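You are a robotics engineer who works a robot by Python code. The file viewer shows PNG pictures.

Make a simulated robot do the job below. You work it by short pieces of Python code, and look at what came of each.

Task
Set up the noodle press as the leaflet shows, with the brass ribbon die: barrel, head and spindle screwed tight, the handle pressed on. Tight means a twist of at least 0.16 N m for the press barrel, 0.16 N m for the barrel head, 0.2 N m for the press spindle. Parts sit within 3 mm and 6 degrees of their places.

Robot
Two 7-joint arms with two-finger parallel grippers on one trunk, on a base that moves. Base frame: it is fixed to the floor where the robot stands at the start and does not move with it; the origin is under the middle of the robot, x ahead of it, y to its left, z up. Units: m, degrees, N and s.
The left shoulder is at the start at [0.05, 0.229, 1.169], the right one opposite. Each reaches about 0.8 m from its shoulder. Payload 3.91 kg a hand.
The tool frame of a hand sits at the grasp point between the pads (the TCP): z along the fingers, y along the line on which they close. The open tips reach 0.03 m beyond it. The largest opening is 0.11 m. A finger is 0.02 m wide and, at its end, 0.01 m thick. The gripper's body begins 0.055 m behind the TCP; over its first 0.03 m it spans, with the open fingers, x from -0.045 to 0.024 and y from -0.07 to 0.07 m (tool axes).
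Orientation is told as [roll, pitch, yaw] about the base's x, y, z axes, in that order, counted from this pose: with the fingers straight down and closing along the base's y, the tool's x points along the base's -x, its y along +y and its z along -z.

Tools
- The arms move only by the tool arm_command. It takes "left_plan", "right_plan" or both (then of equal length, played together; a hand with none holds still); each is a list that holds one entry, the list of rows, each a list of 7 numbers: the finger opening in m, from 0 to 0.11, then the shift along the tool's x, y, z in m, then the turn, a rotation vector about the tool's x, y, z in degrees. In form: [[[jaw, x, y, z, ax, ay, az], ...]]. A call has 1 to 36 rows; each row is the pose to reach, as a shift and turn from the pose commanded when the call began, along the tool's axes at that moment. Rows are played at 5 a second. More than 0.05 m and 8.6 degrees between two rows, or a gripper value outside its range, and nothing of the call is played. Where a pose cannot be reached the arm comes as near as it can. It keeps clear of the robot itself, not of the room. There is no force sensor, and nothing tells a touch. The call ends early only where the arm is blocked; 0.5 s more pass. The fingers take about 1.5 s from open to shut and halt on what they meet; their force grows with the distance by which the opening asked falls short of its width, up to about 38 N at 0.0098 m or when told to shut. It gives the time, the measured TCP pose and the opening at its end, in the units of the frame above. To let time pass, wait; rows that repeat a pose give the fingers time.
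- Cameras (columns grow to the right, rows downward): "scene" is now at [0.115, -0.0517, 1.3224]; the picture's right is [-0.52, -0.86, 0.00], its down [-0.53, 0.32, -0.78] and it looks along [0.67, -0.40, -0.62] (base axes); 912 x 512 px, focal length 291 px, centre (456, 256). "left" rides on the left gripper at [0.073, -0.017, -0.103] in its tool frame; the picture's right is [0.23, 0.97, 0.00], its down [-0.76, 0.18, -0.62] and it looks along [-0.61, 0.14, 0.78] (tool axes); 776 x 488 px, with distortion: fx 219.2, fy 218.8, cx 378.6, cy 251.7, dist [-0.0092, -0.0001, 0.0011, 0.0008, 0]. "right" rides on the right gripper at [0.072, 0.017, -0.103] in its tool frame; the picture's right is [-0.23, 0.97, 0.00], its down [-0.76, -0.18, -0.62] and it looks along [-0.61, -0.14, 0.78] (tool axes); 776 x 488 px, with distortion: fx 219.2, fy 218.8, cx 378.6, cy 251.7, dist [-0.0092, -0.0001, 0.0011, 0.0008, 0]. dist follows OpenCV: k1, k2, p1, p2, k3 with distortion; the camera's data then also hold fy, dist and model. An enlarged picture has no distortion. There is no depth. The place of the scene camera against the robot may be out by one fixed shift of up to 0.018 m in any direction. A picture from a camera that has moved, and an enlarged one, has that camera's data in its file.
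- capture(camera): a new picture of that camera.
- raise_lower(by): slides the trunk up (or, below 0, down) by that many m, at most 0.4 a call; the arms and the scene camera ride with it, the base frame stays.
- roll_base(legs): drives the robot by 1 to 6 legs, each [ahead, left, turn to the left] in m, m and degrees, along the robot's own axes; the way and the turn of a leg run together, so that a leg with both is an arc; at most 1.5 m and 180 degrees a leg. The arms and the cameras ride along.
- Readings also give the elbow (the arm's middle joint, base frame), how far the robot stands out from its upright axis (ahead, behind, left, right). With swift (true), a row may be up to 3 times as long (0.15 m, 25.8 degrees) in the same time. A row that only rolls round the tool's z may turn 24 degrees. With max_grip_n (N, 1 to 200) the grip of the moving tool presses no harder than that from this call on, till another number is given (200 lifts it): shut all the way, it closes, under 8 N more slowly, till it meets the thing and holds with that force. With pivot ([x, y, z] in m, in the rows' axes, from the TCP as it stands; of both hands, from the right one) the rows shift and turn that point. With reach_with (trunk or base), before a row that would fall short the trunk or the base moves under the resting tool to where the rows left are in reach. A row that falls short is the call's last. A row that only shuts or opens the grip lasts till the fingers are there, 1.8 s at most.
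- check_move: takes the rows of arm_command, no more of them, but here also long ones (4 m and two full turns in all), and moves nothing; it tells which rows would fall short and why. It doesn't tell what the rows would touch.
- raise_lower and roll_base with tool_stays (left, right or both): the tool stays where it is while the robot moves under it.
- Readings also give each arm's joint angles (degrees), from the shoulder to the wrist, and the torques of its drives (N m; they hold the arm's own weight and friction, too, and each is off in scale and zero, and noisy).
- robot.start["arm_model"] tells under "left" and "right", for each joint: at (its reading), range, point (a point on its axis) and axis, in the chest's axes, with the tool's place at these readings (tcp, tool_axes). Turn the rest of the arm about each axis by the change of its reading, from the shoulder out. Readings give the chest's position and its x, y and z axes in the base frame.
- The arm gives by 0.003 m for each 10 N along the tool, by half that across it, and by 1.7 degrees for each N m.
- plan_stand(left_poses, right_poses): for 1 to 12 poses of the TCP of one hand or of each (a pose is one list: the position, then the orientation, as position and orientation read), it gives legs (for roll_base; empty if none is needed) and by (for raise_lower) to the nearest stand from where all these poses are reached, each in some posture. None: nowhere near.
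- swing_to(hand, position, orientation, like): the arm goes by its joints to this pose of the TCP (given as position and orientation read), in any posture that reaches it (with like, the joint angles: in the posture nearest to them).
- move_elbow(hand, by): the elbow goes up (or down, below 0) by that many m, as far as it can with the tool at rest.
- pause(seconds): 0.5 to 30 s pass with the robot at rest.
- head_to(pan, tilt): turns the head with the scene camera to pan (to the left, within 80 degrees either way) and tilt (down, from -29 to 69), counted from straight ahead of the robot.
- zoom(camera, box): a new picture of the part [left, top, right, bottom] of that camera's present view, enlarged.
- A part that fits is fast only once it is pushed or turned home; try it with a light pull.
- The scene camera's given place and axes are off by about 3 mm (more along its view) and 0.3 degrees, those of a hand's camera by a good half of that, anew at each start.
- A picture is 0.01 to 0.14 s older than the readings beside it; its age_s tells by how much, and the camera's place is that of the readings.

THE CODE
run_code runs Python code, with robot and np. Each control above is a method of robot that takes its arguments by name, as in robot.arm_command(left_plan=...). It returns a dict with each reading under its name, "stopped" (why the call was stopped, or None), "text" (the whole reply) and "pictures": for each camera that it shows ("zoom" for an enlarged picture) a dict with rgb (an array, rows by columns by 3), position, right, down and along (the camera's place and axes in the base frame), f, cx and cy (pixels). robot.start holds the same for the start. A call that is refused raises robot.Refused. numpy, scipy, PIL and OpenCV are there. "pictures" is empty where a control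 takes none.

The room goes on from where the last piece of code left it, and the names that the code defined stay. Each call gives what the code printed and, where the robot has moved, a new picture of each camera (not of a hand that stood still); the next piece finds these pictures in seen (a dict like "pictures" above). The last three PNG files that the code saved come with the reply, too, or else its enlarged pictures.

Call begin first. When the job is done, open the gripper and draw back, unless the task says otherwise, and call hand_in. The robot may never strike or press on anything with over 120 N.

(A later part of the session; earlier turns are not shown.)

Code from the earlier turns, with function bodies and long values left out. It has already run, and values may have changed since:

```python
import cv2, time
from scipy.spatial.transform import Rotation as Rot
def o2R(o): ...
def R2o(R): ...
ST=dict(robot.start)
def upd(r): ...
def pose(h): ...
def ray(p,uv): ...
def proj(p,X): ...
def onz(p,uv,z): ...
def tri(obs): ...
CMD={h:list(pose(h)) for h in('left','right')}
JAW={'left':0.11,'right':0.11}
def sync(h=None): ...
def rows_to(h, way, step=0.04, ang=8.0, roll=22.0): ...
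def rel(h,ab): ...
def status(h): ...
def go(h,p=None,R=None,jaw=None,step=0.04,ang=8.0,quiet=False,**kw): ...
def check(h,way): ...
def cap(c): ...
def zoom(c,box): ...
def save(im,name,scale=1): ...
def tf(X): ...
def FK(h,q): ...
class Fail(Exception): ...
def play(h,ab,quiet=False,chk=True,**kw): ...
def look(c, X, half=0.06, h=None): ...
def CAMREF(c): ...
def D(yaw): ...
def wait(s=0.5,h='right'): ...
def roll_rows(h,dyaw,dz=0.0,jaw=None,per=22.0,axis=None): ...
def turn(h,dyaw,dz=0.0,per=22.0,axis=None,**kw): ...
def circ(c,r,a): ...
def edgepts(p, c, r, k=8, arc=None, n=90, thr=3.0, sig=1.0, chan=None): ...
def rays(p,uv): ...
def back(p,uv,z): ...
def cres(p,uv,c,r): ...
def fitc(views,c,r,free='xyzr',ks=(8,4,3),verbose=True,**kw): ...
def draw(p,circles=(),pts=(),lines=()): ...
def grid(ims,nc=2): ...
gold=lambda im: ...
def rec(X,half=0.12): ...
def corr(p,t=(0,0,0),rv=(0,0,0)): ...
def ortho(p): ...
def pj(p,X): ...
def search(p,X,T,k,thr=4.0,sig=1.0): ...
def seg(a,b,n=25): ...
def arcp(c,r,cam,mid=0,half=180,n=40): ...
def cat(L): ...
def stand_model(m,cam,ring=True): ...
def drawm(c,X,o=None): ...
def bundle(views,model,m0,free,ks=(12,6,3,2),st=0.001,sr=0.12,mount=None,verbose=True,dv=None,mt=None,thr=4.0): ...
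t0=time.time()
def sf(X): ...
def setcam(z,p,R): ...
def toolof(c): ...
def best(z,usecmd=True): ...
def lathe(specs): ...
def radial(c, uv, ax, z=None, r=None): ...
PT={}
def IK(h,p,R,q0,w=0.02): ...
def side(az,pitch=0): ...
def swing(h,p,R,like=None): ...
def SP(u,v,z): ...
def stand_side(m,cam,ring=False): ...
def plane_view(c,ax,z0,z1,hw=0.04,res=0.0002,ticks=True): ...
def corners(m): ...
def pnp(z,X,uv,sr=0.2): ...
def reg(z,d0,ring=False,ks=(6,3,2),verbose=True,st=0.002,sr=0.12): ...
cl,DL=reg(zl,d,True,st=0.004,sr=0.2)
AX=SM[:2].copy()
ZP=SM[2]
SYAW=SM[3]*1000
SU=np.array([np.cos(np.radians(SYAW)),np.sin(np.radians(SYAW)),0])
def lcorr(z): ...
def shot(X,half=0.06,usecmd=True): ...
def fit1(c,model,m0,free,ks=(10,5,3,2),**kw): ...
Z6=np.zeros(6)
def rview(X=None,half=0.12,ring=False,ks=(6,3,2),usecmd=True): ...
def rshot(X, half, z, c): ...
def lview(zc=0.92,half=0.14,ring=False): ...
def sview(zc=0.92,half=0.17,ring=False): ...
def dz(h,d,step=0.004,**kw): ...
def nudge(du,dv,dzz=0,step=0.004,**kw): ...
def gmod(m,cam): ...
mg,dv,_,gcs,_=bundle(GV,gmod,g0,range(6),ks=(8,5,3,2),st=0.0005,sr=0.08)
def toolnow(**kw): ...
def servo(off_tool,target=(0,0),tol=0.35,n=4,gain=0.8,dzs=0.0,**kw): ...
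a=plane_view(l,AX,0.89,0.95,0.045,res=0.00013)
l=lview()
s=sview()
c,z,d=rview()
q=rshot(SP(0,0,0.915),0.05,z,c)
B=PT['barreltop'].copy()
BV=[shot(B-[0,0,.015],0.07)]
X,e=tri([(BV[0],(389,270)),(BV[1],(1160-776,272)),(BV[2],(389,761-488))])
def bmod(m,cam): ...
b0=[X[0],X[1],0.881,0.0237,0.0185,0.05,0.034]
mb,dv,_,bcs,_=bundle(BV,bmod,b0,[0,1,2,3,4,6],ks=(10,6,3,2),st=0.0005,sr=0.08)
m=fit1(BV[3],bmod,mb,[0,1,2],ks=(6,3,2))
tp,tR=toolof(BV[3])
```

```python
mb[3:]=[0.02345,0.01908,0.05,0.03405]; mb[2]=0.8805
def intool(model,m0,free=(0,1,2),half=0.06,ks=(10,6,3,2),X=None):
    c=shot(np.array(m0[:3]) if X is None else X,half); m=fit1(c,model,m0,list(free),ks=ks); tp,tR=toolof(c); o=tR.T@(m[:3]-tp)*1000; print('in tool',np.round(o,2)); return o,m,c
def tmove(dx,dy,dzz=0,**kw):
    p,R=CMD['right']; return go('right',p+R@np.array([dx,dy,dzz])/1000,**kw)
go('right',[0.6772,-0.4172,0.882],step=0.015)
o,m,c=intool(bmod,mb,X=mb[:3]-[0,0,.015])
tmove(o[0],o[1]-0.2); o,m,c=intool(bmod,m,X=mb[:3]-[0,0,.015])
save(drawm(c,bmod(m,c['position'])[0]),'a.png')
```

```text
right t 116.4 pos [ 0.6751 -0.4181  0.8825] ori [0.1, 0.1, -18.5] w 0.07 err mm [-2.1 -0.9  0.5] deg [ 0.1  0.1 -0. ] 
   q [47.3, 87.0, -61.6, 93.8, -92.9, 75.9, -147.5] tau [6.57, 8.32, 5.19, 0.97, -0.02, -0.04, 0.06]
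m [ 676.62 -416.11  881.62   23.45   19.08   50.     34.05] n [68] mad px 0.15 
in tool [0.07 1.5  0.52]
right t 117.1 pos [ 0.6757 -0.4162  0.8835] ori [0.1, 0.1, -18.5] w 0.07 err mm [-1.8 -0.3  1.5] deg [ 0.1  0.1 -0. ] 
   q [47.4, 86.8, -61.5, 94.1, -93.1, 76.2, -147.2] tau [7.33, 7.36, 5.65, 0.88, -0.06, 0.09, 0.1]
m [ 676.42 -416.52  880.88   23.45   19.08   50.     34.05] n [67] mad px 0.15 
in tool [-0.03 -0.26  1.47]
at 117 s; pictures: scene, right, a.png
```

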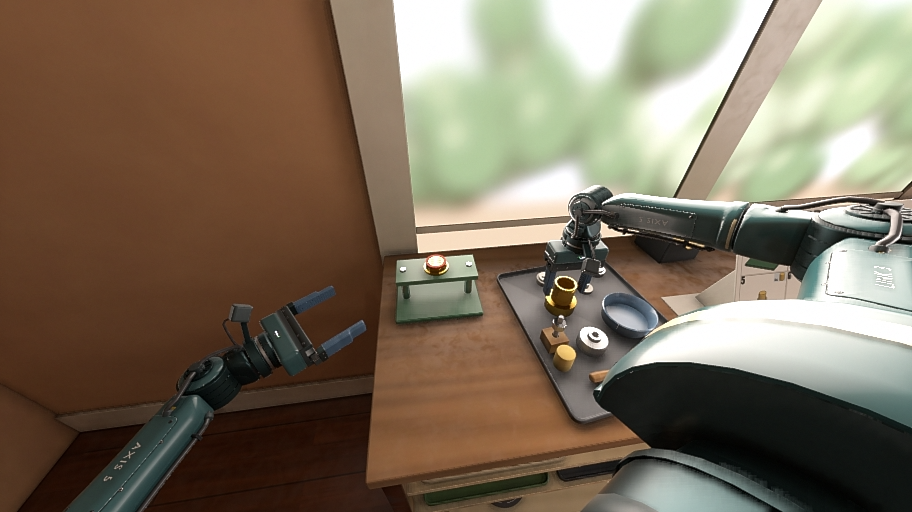

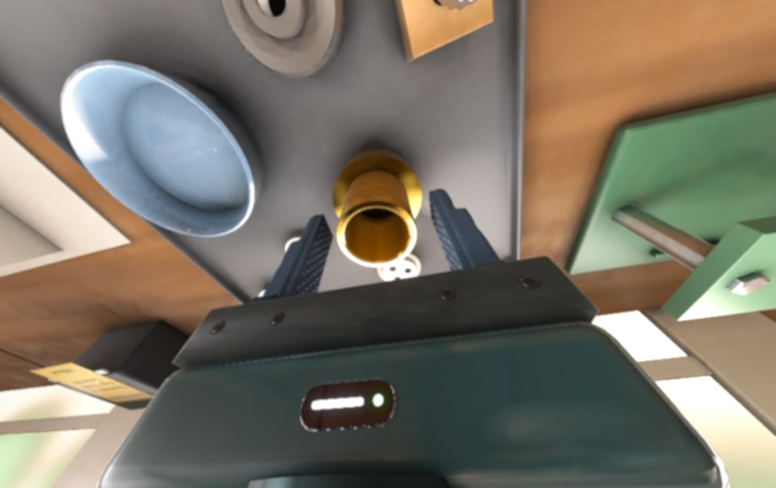

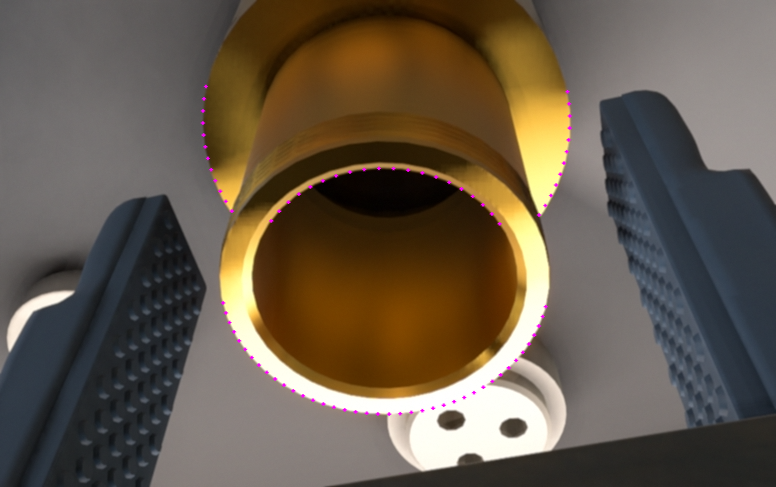

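```python
go('right',jaw=0.0,max_grip_n=30); wait(0.5)
o,m,c=intool(bmod,m,X=mb[:3]-[0,0,.015])
dz('right',0.02,step=0.008)
o,m,c=intool(bmod,[*(m[:3]+[0,0,.02]),*m[3:]],X=m[:3]+[0,0,.005]); OB=o.copy()
go('right',[0.677,-0.416,1.03],step=0.03,quiet=True)
go('right',[*AX,1.03],step=0.03,quiet=True)
go('right',[*AX,1.005],step=0.012)
tp,tR=toolnow(half=0.13); print(sf(tp),R2o(tR))
o,m,c=intool(bmod,[*(tp+tR@OB/1000),*m[3:]],X=tp-[0,0,.015])
l=lview(0.94); s=sview(0.94)
save(grid([plane_view(l,AX,0.885,1.01,0.05,res=0.0002),plane_view(s,AX,0.885,1.01,0.05,res=0.0002)]),'a.png')
```

```text
right t 118.2 pos [ 0.6756 -0.4167  0.8836] ori [-0.2, 0.1, -18.6] w 0.0468 err mm [-1.9 -0.8  1.6] deg [-0.2  0.2 -0.1] 
   q [47.4, 86.8, -61.5, 94.1, -93.3, 76.3, -147.1] tau [7.43, 6.77, 5.69, 1.25, 0.34, -0.24, 0.06]
right t 118.7 pos [ 0.6756 -0.4166  0.8836] ori [-0.2, 0.1, -18.6] w 0.0468 err mm [-1.9 -0.7  1.6] deg [-0.2  0.2 -0.1] 
   q [47.5, 86.8, -61.5, 94.1, -93.3, 76.4, -147.0] tau [7.2, 6.21, 5.84, 1.47, 0.39, -0.28, 0.03]
m [ 677.08 -416.33  881.22   23.45   19.08   50.     34.05] n [60] mad px 0.16 
in tool [0.06 0.2  1.53]
right t 119.7 pos [ 0.6779 -0.4166  0.9028] ori [0.0, 0.2, -18.6] w 0.0468 err mm [ 0.4 -0.7  0.8] deg [ 0.1  0.2 -0.1] 
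   q [48.8, 87.8, -59.9, 95.1, -92.4, 79.1, -147.0] tau [8.71, 8.26, 7.22, 0.43, -0.05, 0.1, 0.03]
m [ 676.14 -415.14  902.31   23.45   19.08   50.     34.05] n [42] mad px 0.42 
in tool [ 1.66  0.62 -0.13]
right t 125.3 pos [ 0.8301 -0.1696  1.006 ] ori [-0.1, 0.1, -18.6] w 0.0468 err mm [-0.6 -0.2  1. ] deg [-0.1  0.1 -0.1] 
   q [81.5, 41.8, -68.6, 73.4, -100.8, 103.1, -125.0] tau [16.91, 1.32, 6.56, 1.76, 0.08, 0.05, 0.06]
reg shift [0.17 0.13 0.19] [-0.01  0.01  0.01] inl 68 / 103
[[   0.1    0.1 1006. ]] [ -0.0241   0.0665 -18.4997]
m [ 830.58 -169.17 1004.34   23.45   19.08   50.     34.05] n [69] mad px 0.22 
in tool [0.2  0.23 1.43]
reg shift [ 0.3  -0.82 -0.01] [0.04 0.15 0.08] inl 75 / 117
reg shift [-0.1   0.79 -0.12] [-0.05 -0.01 -0.02] inl 91 / 103
at 125 s; pictures: scene, right, left, a.png
```

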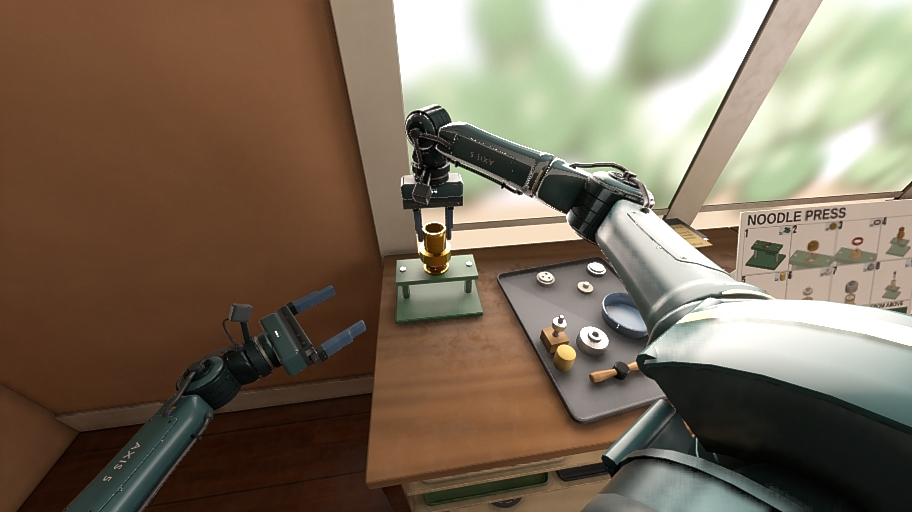

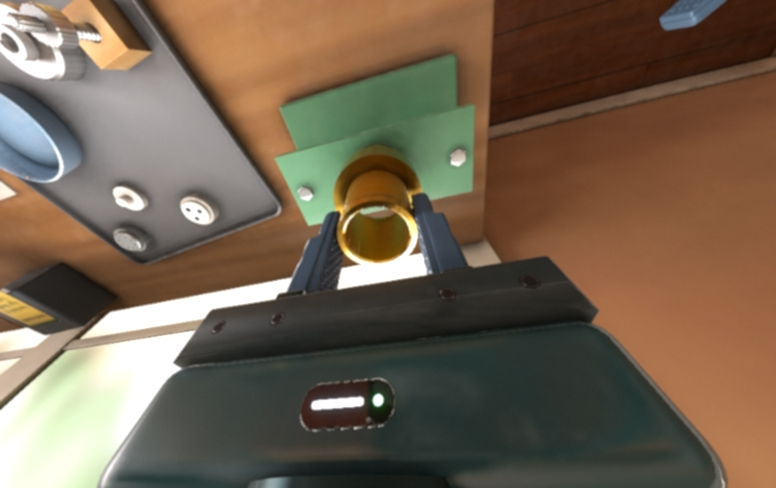

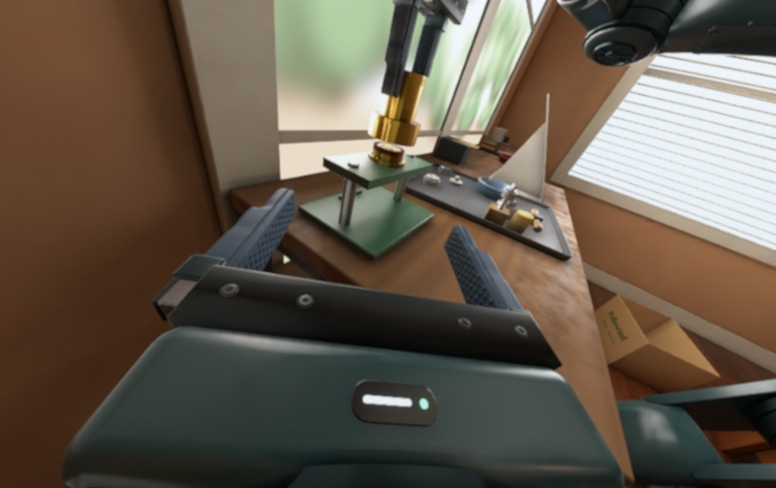

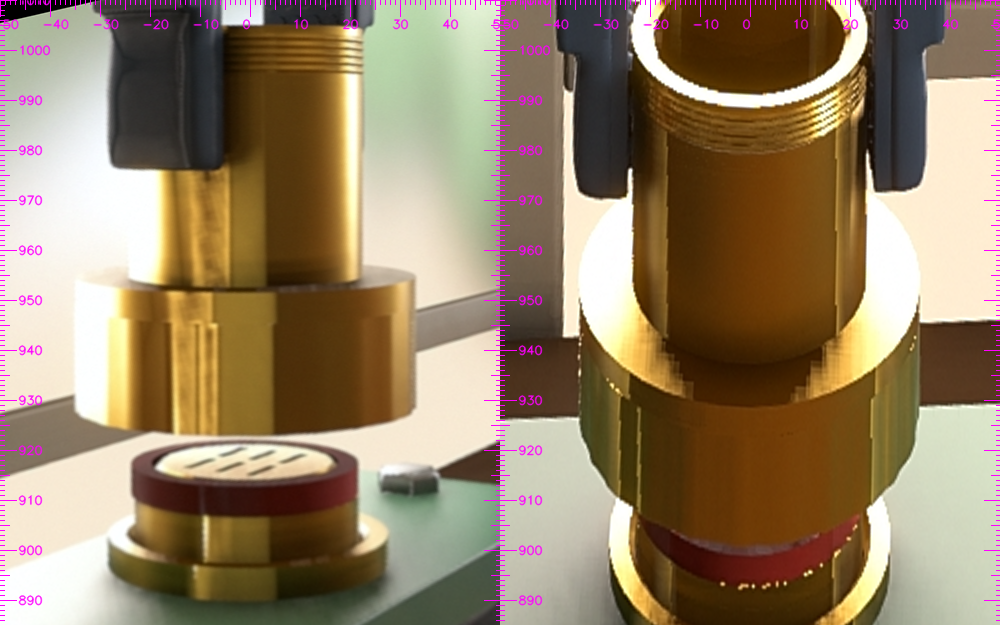

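```python
OB=np.array([0.2,0.2,1.45])
def taus(n=12,h='right'):
    T=[]
    for i in range(n):
        r=robot.capture(camera='scene') if False else robot.check_move(**{h+'_plan':[[[JAW[h],0,0,0,0,0,0]]]})
        if h+'_joint torques' not in r: r=robot.capture(camera=h)
        T.append(r[h+'_joint torques'])
    T=np.array(T); return T.mean(0),T.std(0)
nudge(0,0,-22.5,step=0.005)
X=servo(OB+[0,0,75.7],(0,0),half=0.13)
t0=time.time();print(taus(10),time.time()-t0)
```

```text
right t 126.6 pos [ 0.8306 -0.1692  0.984 ] ori [-0.1, 0.1, -18.6] w 0.0468 err mm [-0.1  0.2  1.5] deg [-0.1  0.1 -0.1] 
   q [79.3, 42.1, -69.3, 73.8, -101.5, 100.6, -125.0] tau [17.0, 1.2, 6.46, 1.8, -0.03, -0.02, 0.05]
reg shift [-0.13  0.38  0.31] [-0.01 -0.01 -0.01] inl 66 / 103
  part [ -0.4   0.5 906.6] tool [ -0.1   0.3 983.7] tilt [-0.02  0.07]
reg shift [-0.44  0.34  0.24] [ 0.02  0.01 -0.02] inl 64 / 103
  part [ -0.7  -0.8 905.9] tool [ -0.4  -0.9 983. ] tilt [-0.03  0.09]
reg shift [-0.19  0.65 -0.06] [0.01 0.03 0.02] inl 63 / 103
  part [ -0.3  -0.  905.7] tool [  0.1  -0.2 982.8] tilt [-0.01  0.1 ]
Traceback (most recent call last):
  File "code50", line 11, in <module>
    t0=time.time();print(taus(10),time.time()-t0)
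                         ~~~~^^^^
  File "code50", line 7, in taus
    T.append(r[h+'_joint torques'])
             ~^^^^^^^^^^^^^^^^^^^^
KeyError: 'right_joint torques'
at 128 s; pictures: scene, right, 455_zoom.png, 459_zoom.png, 463_zoom.png
```

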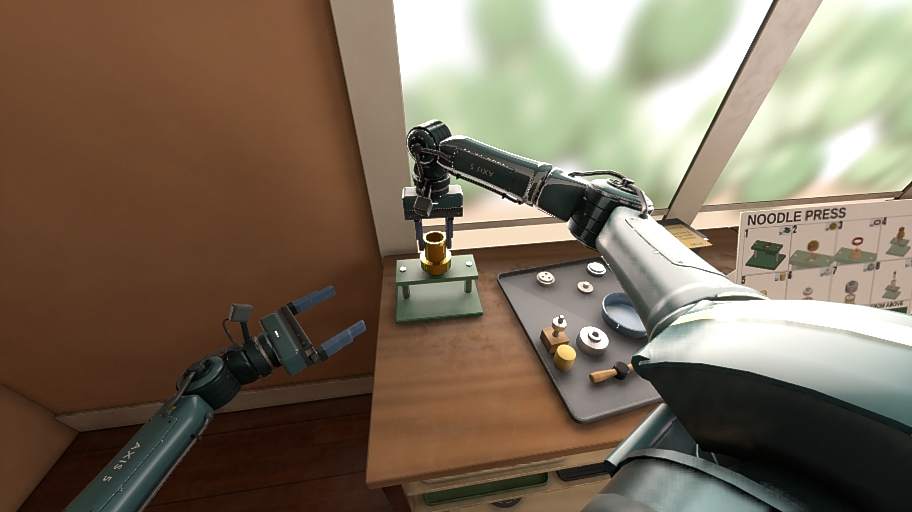

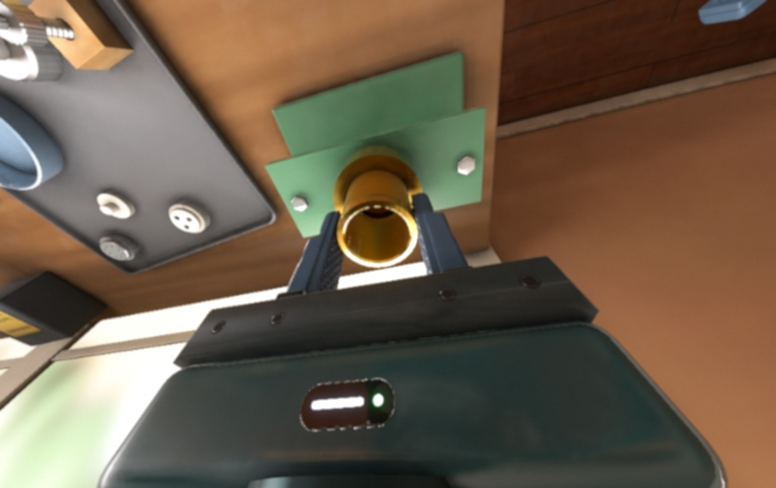

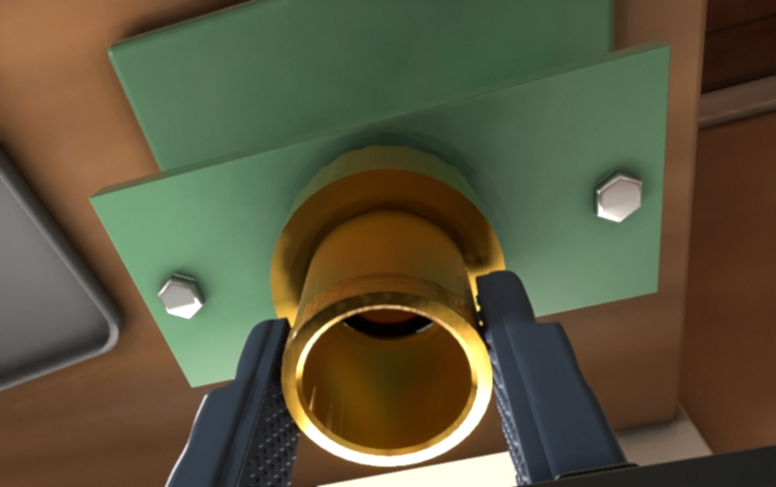

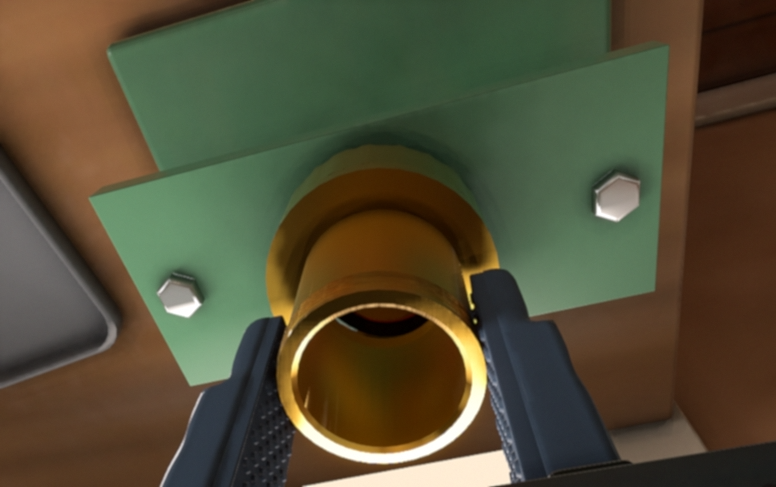

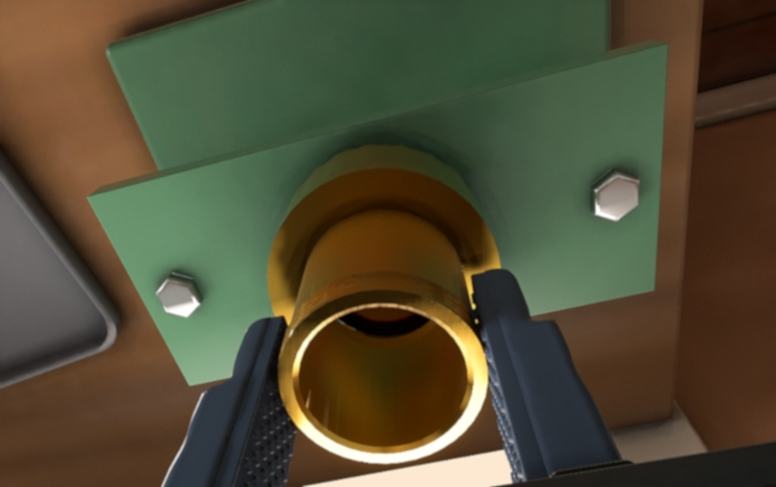

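```python
def taus(n=4,h='right'):
    T=[]
    for i in range(n): T.append(upd(robot.pause(seconds=0.5))[h+'_joint torques'])
    return np.array(T).mean(0)
def jac(h='right'):
    q=np.array(ST[h+'_joint angles']);T=FK(h,q);J=np.zeros((6,7))
    for i in range(7):
        d=q.copy();d[i]+=0.01;T2=FK(h,d)
        J[:3,i]=(T2[:3,3]-T[:3,3])/np.radians(0.01);J[3:,i]=Rot.from_matrix(T2[:3,:3]@T[:3,:3].T).as_rotvec()/np.radians(0.01)
    return J
def wrench(t,t0):
    # force/torque that the hand exerts, base axes
    w=1/np.array([.5,.5,.35,.3,.06,.06,.04]); return np.linalg.lstsq(jac().T*w[:,None],(t-t0)*w,rcond=None)[0]
def truez(off,half=0.13):
    z=shot(SP(0,0,ZP),half,usecmd=False); c,d=reg(z,Z6,False,ks=(8,4,2),st=0.0015,sr=0.1,verbose=False); tp,tR=toolof(c)
    return sf(tp+tR@np.array(off)/1000)[0],tp,tR
T0=taus(6);print(T0)
for i in range(5):
    nudge(0.05,0,-1.5,quiet=True)
    X,tp,tR=truez(OB+[0,0,75.7]); w=wrench(taus(3),T0)
    print('cmd z %.1f'%(CMD['right'][0][2]*1000),'true-cmd %.1f'%((tp[2]-CMD['right'][0][2])*1000),'bottom',X,'F',np.round(w,2))
    if (tp[2]-CMD['right'][0][2])>0.0024 or w[2]<-7: break
l=lview(0.94)
save(plane_view(l,AX,0.885,0.99,0.05,res=0.00015),'a.png')
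```

```text
[17.1783  1.185   6.5333  1.88    0.0417  0.0033  0.05  ]
cmd z 981.0 true-cmd 1.2 bottom [  0.1  -0.  905.1] F [-0.76  0.17  0.11 -0.05 -0.12  0.01]
cmd z 979.5 true-cmd 0.2 bottom [ -0.6   0.1 902.6] F [ 0.76  0.27  1.19 -0.11  0.09 -0.01]
cmd z 978.0 true-cmd 1.8 bottom [ -0.6   0.1 902.6] F [ 0.17 -0.15 -2.23 -0.   -0.15  0.  ]
cmd z 976.5 true-cmd 3.3 bottom [ -0.6   0.1 902.6] F [-0.52  0.24 -7.42  0.01 -0.05 -0.01]
reg shift [ 0.21 -0.67  0.03] [0.05 0.13 0.09] inl 66 / 117
at 139 s; pictures: scene, right, left, a.png
```

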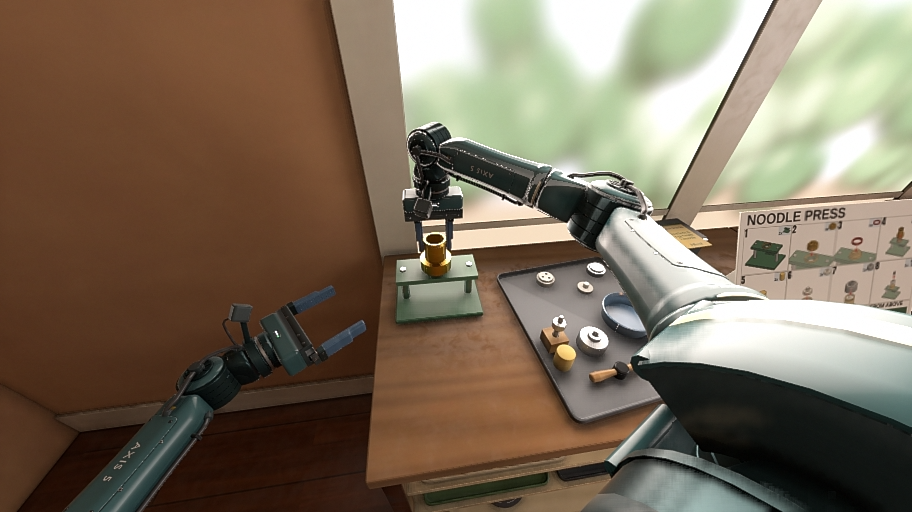

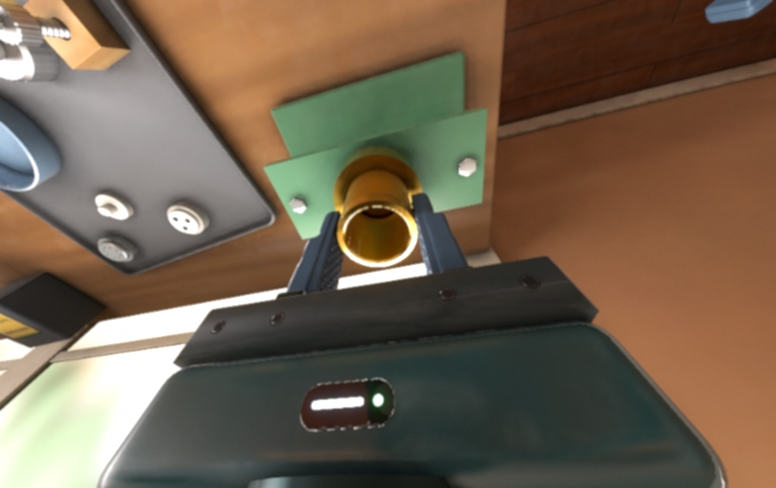

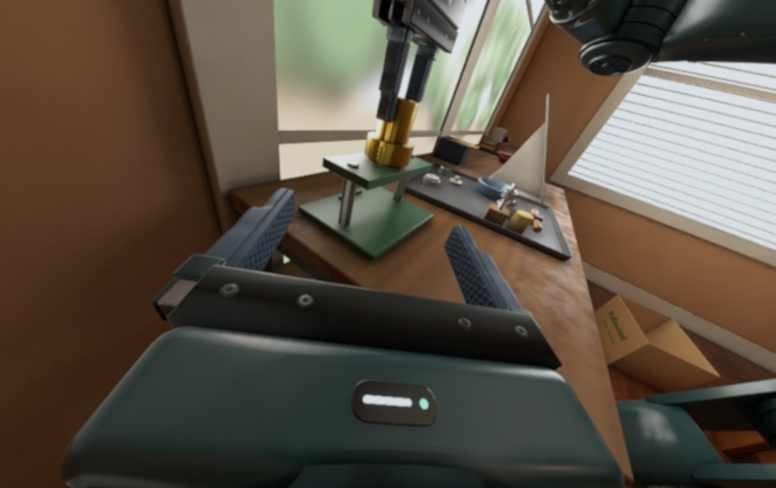

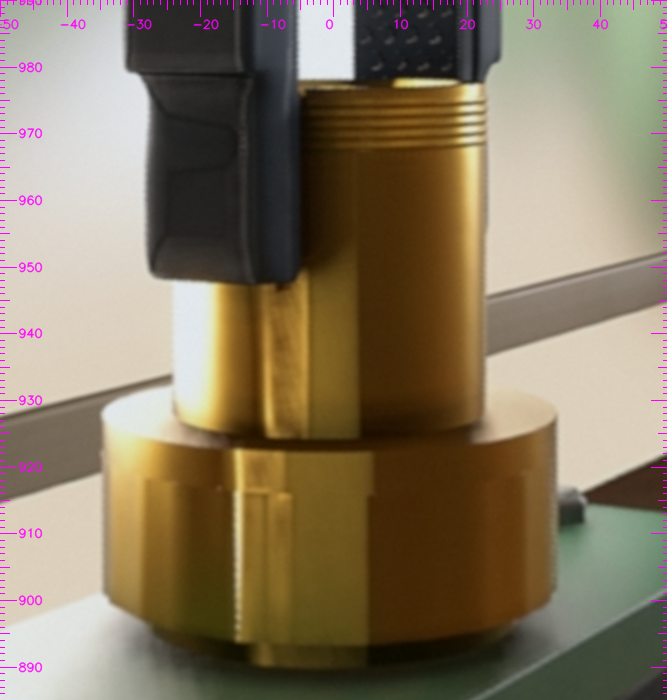

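```python
go('right',jaw=0.0,max_grip_n=8)
def screw_step(dyaw,off,T0,dzz=0.0,n=2,per=11.0):
    turn('right',dyaw,dz=dzz/1000,per=per,quiet=True)
    t1=ST['right_joint torques'][6]
    X,tp,tR=truez(off); t=taus(n); w=wrench(t,T0)
    print('yaw %.0f'%R2o(CMD['right'][1])[2],'j7 %.0f'%ST['right_joint angles'][6],'true-cmd z %.1f'%((tp[2]-CMD['right'][0][2])*1000),'part',X,'F',np.round(w[:3],1),'tau7 %.2f %.2f'%(t1-T0[6],t[6]-T0[6]),'w',ST['right_width'])
    return X,w,t[6]-T0[6]
OBB=OB+[0,0,75.7]
for i in range(3):
    X,w,t7=screw_step(-44,OBB,T0)
    if abs(t7)>0.15: break
l=lview(0.94)
save(plane_view(l,AX,0.885,0.99,0.05,res=0.00015),'a.png')
```

```text
right t 139.0 pos [ 0.83   -0.1695  0.9801] ori [0.0, 0.1, -18.4] w 0.0472 err mm [-1.8 -0.   3.6] deg [0.  0.1 0.1] 
   q [78.9, 42.1, -69.4, 73.7, -101.7, 100.1, -125.1] tau [13.36, 0.78, 4.34, 1.69, 0.1, 0.01, 0.05]
yaw -62 j7 -81 true-cmd z 2.9 part [ -0.5   0.4 902.3] F [-0.8  0.1 -4.9] tau7 0.09 -0.01 w 0.0472
yaw -106 j7 -38 true-cmd z 2.1 part [ -0.3  -0.2 901.5] F [-4.1 -0.6 -5.1] tau7 -0.04 0.01 w 0.0472
yaw -150 j7 6 true-cmd z 2.8 part [  0.7   0.4 902.1] F [-4.3 -0.5 -5.4] tau7 0.10 -0.03 w 0.0472
reg shift [ 0.57 -0.72  0.11] [0.05 0.15 0.06] inl 64 / 117
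at 146 s; pictures: scene, right, a.png
```

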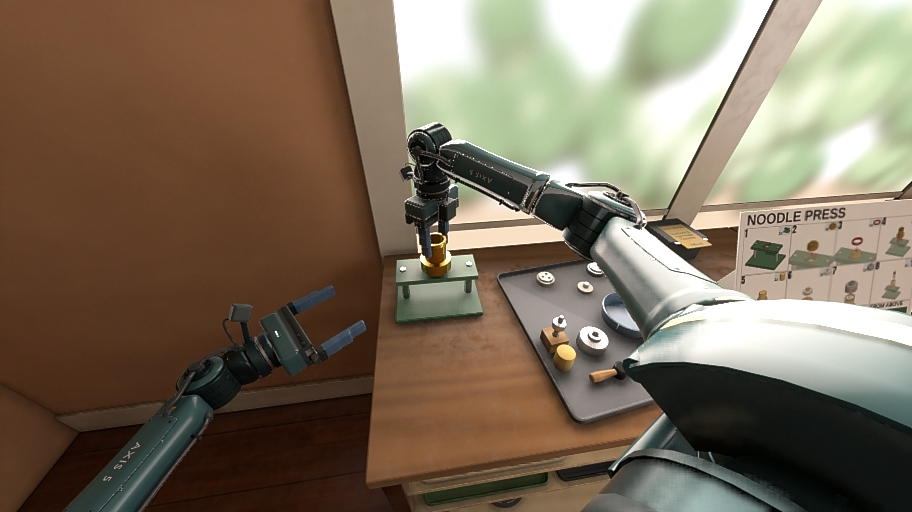

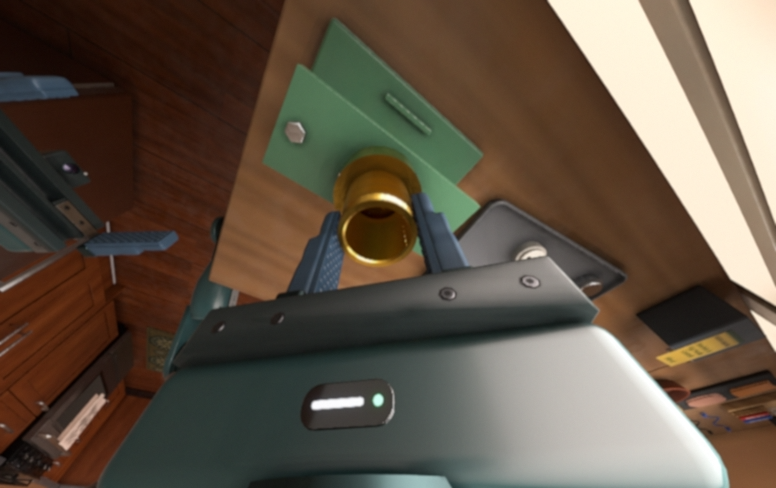

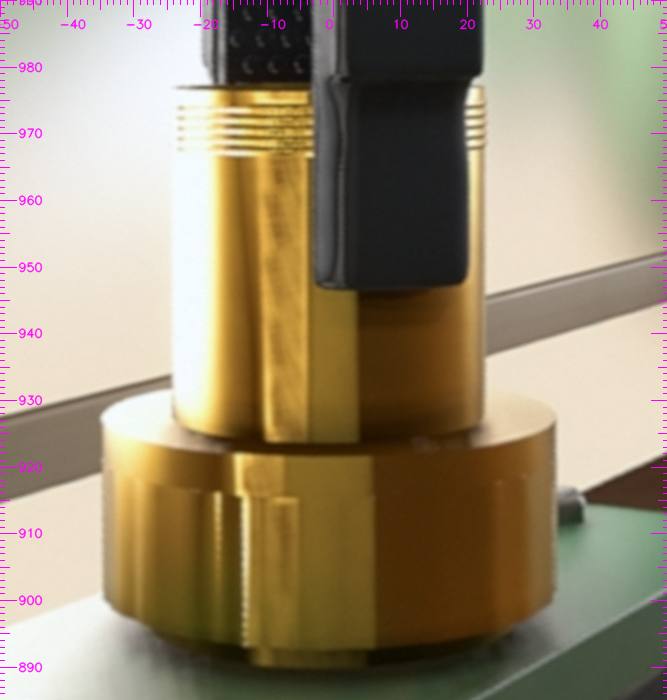

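```python
def bside(m,cam): 
    return cat([arcp(m[:3],0.034,cam,0,65,30),arcp([m[0],m[1],m[2]+0.0255],0.034,cam,130,25,12),arcp([m[0],m[1],m[2]+0.0255],0.034,cam,-130,25,12)])
ZB=[0.9018]
def barrel_z(show=False):
    l=reg(look('left',[*AX,0.93],0.13),DL,False,verbose=False)[0]
    m=fit1(l,bside,[*AX,ZB[-1]],[2],ks=(5,3,2),verbose=False); ZB.append(m[2])
    if show: save(drawm(l,bside(m,l['position'])[0]),'b.png',1.5)
    return round(m[2]*1000,2)
print(barrel_z())
for i in range(3):
    X,w,t7=screw_step(-48,OBB,T0,dzz=-0.3); print('   barrel z',barrel_z(True))
    if abs(t7)>0.15: break
```

```text
902.3
yaw 162 j7 54 true-cmd z 2.5 part [  0.3   0.  901.6] F [-2.6 -1.3 -5.5] tau7 0.02 -0.00 w 0.0472
   barrel z 902.11
yaw 114 j7 102 true-cmd z 2.4 part [ -0.1  -0.1 901.1] F [-7.5 -0.8 -6.1] tau7 0.04 -0.02 w 0.0472
   barrel z 901.9
yaw 66 j7 149 true-cmd z 2.7 part [ -0.1  -0.2 901.1] F [-7.2 -0.9 -5.6] tau7 0.04 -0.03 w 0.0472
   barrel z 901.65
at 153 s; pictures: scene, right, b.png
```

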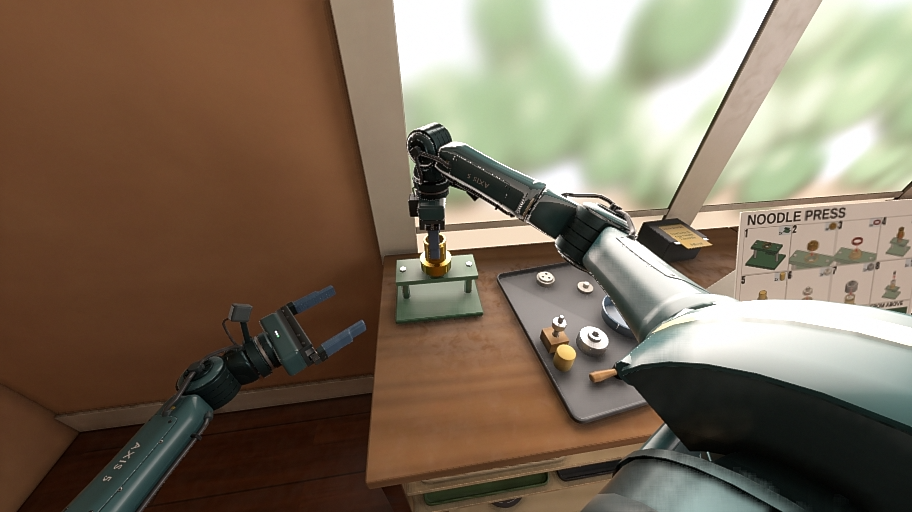

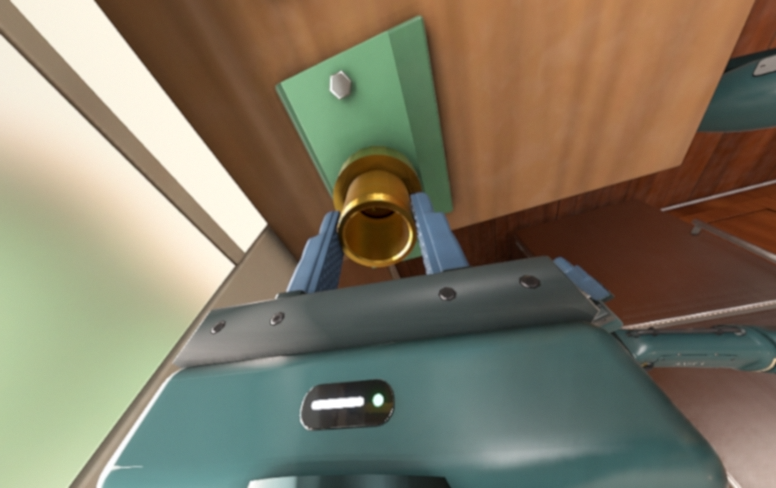

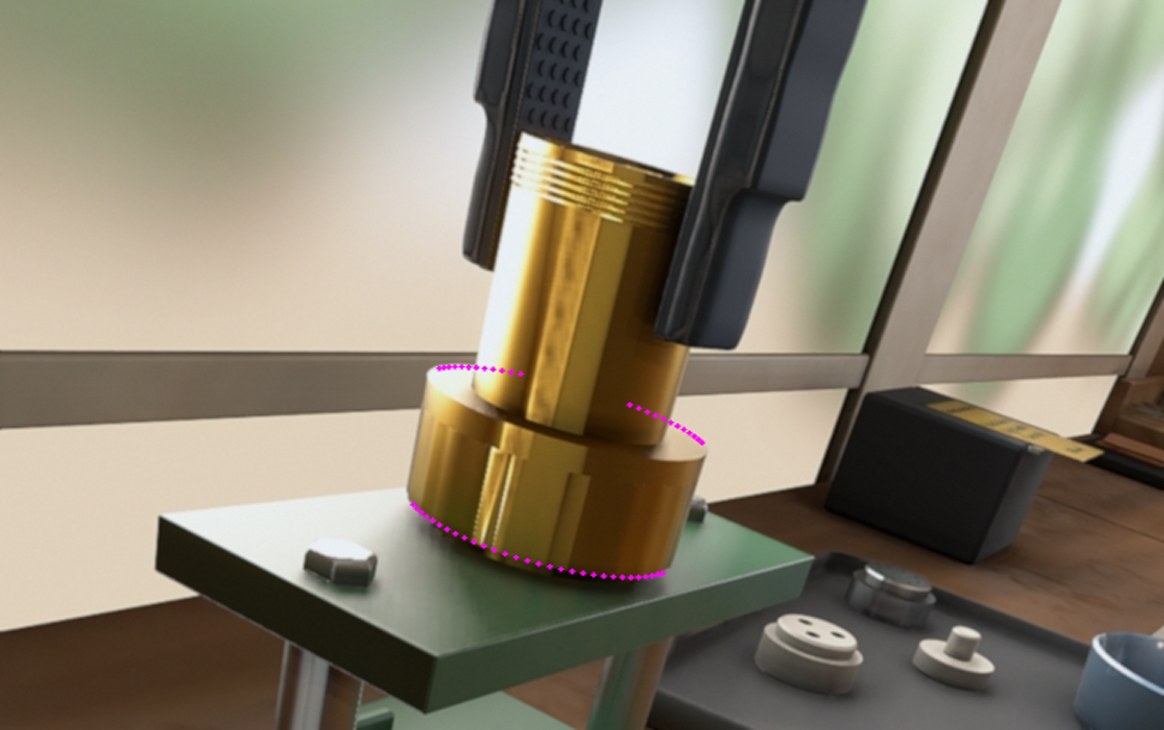

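```python
def rewind(open_w,zcmd,j7=-160,xy=None):
    go('right',jaw=open_w,quiet=True)
    p=CMD['right'][0].copy(); p[2]=zcmd
    if xy is not None: p[:2]=xy
    go('right',p,quiet=True)
    d=ST['right_joint angles'][6]-j7
    turn('right',d,quiet=True); status('right')
def tau7(n=3): return taus(n)[6]-T0[6]
def qstep(dyaw,dzz,per=12.0,n=2):
    turn('right',dyaw,dz=dzz/1000,per=per,quiet=True)
    t1=ST['right_joint torques'][6]-T0[6]; t=taus(n); p,R=pose('right')
    e=Rot.from_matrix(R@CMD['right'][1].T).as_rotvec(degrees=True)
    return 'j7 %.0f err %s lag %.1f tau7 %.2f %.2f tau %s'%(ST['right_joint angles'][6],np.round((p-CMD['right'][0])*1000,1),e[2],t1,t[6]-T0[6],np.round(t[:6],1)),t[6]-T0[6]
def cycle(zf,pitch,open_w,zgrip,grip,stepdeg=52,lim=0.12,press=1.0,j7end=158):
    rewind(open_w,zgrip,xy=AX+0.0004*SU[:2])
    go('right',jaw=0.0,max_grip_n=grip); dz('right',-press/1000,quiet=True)
    while ST['right_joint angles'][6]+stepdeg<j7end+8:
        s,t7=qstep(-stepdeg,-pitch*stepdeg/360); print(s,'| z',zf())
        if t7>lim: return True
    return False
done=cycle(barrel_z,1.7,0.066,0.978,8)
print(done)
```

```text
right t 158.0 pos [ 0.831  -0.1701  0.9797] ori [-0.1, 0.0, 14.7] w 0.0657 err mm [-0.1 -0.6  1.7] deg [-0.1 -0.   0.3] 
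   q [81.5, 42.9, -74.1, 74.1, -98.9, 97.9, -157.7] tau [14.35, 1.36, 5.18, 1.5, -0.01, 0.04, 0.11]
right t 159.8 pos [ 0.8309 -0.17    0.9797] ori [0.0, 0.0, 14.7] w 0.0466 err mm [-0.2 -0.5  1.7] deg [ 0.  -0.   0.3] 
   q [81.5, 42.9, -74.1, 74.1, -98.9, 97.9, -157.7] tau [14.65, 1.42, 5.08, 0.98, -0.15, 0.12, 0.06]
j7 -105 err [-1.4  0.8  3. ] lag -0.2 tau7 0.06 0.02 tau [13.2  0.7  4.4  1.6  0.2 -0. ] | z 901.39
j7 -53 err [-1.  1.  3.] lag -0.4 tau7 0.07 0.03 tau [12.4  2.   4.   1.4  0.1  0.6] | z 901.21
j7 -2 err [-0.3  1.5  1.2] lag -0.1 tau7 0.05 0.03 tau [12.5  1.6  4.   2.   0.4  0.7] | z 901.02
j7 50 err [-0.6  1.2  1. ] lag -0.2 tau7 0.07 0.03 tau [12.5  1.8  3.8  1.9  0.3  0.8] | z 900.86
j7 102 err [-1.8 -0.1  1.5] lag -0.2 tau7 0.06 0.02 tau [12.7  1.   4.   2.3  0.5  0.4] | z 900.69
j7 152 err [-1.8 -0.2  1.5] lag -0.1 tau7 0.04 0.01 tau [13.3  1.5  3.9  2.6  0.4  0.5] | z 900.44
False
at 174 s; pictures: scene, right, left, 589_zoom.png, 595_zoom.png, 601_zoom.png
```

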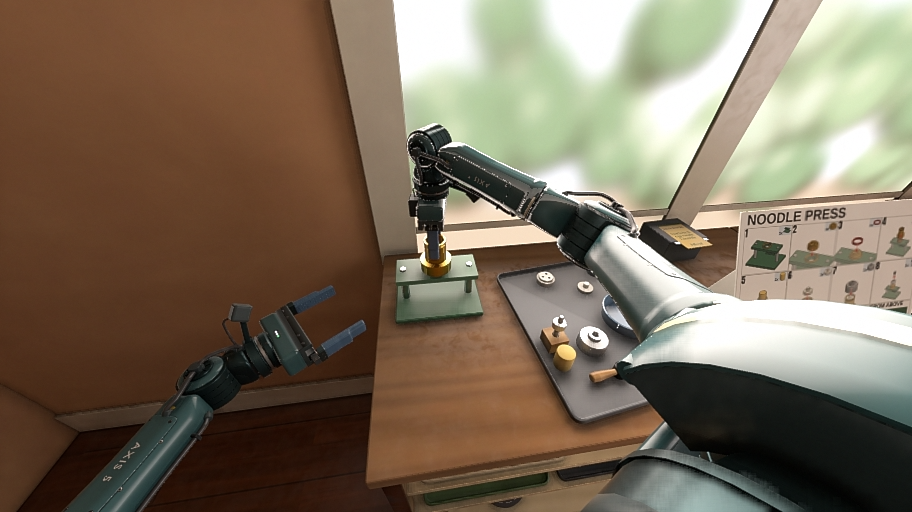

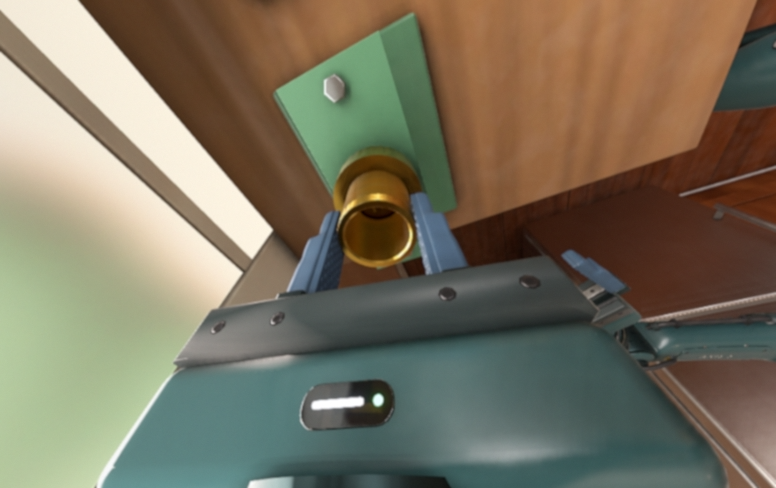

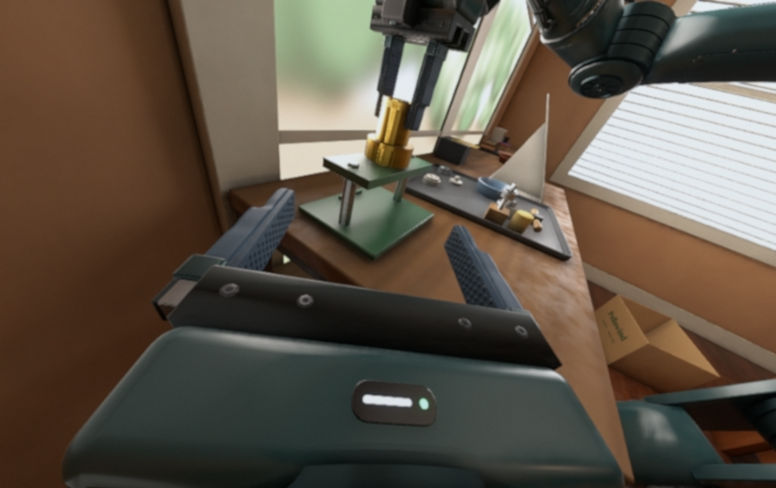

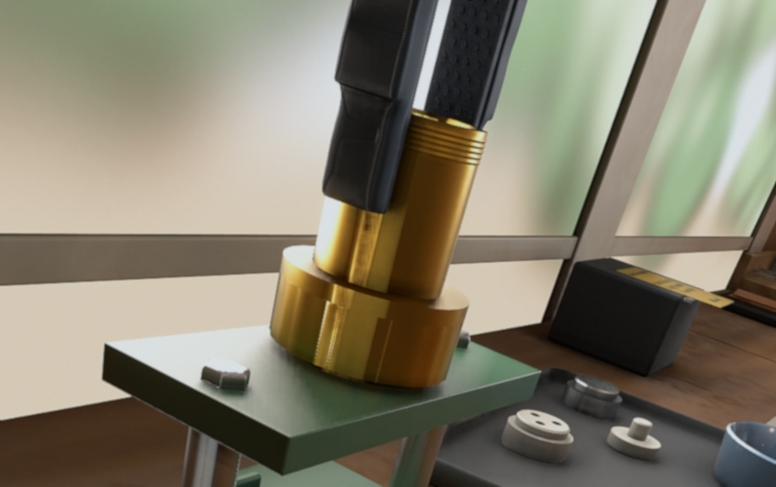

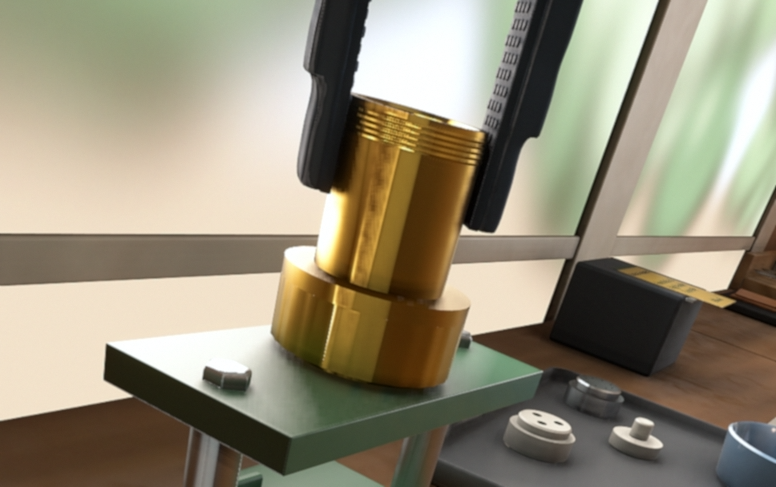

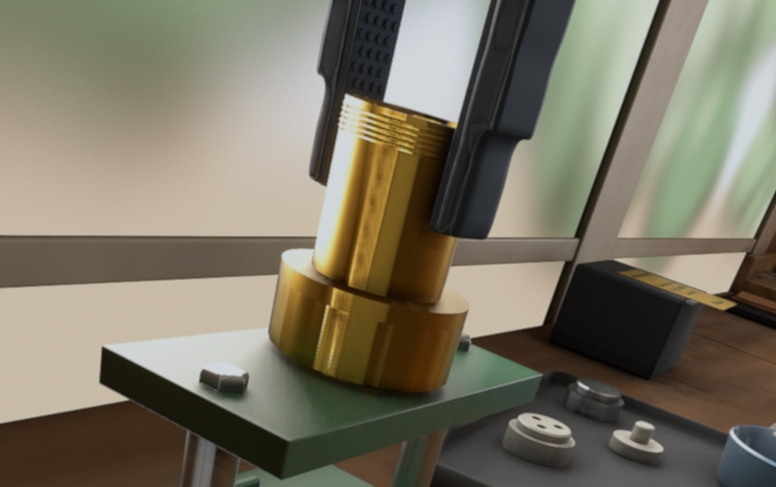

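```python
done=cycle(barrel_z,1.5,0.066,0.977,8)
print(done)
if not done:
    done=cycle(barrel_z,1.5,0.066,0.976,8); print(done)
barrel_z(True)
```

```text
right t 179.2 pos [ 0.8286 -0.1693  0.9787] ori [-0.2, -0.1, 15.1] w 0.0663 err mm [-2.5  0.2  1.7] deg [-0.2 -0.1 -0. ] 
   q [81.7, 43.2, -74.7, 74.5, -98.6, 97.4, -158.0] tau [14.91, 0.35, 5.07, 1.47, 0.06, 0.07, 0.02]
right t 180.9 pos [ 0.8288 -0.1694  0.9788] ori [-0.2, -0.1, 15.1] w 0.0465 err mm [-2.3  0.1  1.8] deg [-0.2 -0.1 -0. ] 
   q [81.7, 43.2, -74.7, 74.5, -98.6, 97.4, -158.0] tau [14.46, 0.7, 5.04, 1.37, 0.13, -0.01, 0.05]
j7 -106 err [-1.3  0.4  2.3] lag -0.0 tau7 0.01 0.01 tau [14.6  1.   4.8  1.2  0.   0.2] | z 900.19
j7 -54 err [-1.   0.7  2.2] lag -0.3 tau7 0.08 0.06 tau [14.5  2.2  4.8  1.  -0.2  0.5] | z 900.04
j7 -2 err [-0.9  0.1  1.5] lag -0.5 tau7 0.10 0.05 tau [14.1  2.   4.5  1.9  0.2  0.7] | z 899.8
j7 49 err [-0.9 -0.3  1.6] lag -0.4 tau7 0.08 0.02 tau [14.3  2.1  4.7  1.7  0.1  0.7] | z 899.59
j7 101 err [-1.7  0.1  0.6] lag -0.2 tau7 0.03 0.02 tau [14.2  1.2  4.8  2.4  0.4  0.5] | z 899.33
j7 152 err [-2.   0.1  0.6] lag -0.1 tau7 0.03 -0.07 tau [15.   2.   4.9  2.3 -0.1  0. ] | z 899.19
False
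right t 200.3 pos [ 0.8294 -0.1692  0.9779] ori [0.2, -0.2, 15.0] w 0.0666 err mm [-1.7  0.3  1.9] deg [ 0.2 -0.1  0.1] 
   q [81.8, 43.2, -75.0, 74.3, -98.3, 97.1, -157.9] tau [14.95, 1.04, 5.19, 0.76, -0.03, 0.04, 0.09]
right t 202.3 pos [ 0.8294 -0.1693  0.978 ] ori [0.1, -0.2, 14.9] w 0.0471 err mm [-1.7  0.2  2. ] deg [ 0.1 -0.2 -0. ] 
   q [81.8, 43.2, -75.0, 74.3, -98.3, 97.1, -157.9] tau [14.89, 0.64, 5.48, 1.26, -0.02, 0.01, 0.06]
j7 -106 err [-1.6  0.7  3. ] lag -0.1 tau7 0.07 -0.01 tau [12.7  1.7  4.1  1.1  0.1  0.6] | z 898.83
j7 -54 err [-1.5  0.7  2.3] lag -0.3 tau7 0.07 0.01 tau [13.1  1.9  4.3  1.2  0.   0.4] | z 898.71
j7 -2 err [-1.2  0.4  2.2] lag -0.2 tau7 0.04 0.03 tau [12.5  1.5  3.9  2.   0.4  0.7] | z 898.37
j7 50 err [-1.6 -0.2  1.9] lag -0.4 tau7 0.04 0.01 tau [13.1  1.6  4.2  1.6  0.   0.2] | z 898.21
j7 101 err [-1.2  0.3  1.9] lag -0.1 tau7 0.07 0.00 tau [13.   2.2  4.   1.6  0.   0.6] | z 898.05
j7 152 err [-1.4 -0.2  1.5] lag -0.0 tau7 0.04 -0.07 tau [13.6  2.2  4.1  2.   0.   0.3] | z 898.04
False
at 217 s; pictures: scene, left, b.png
```

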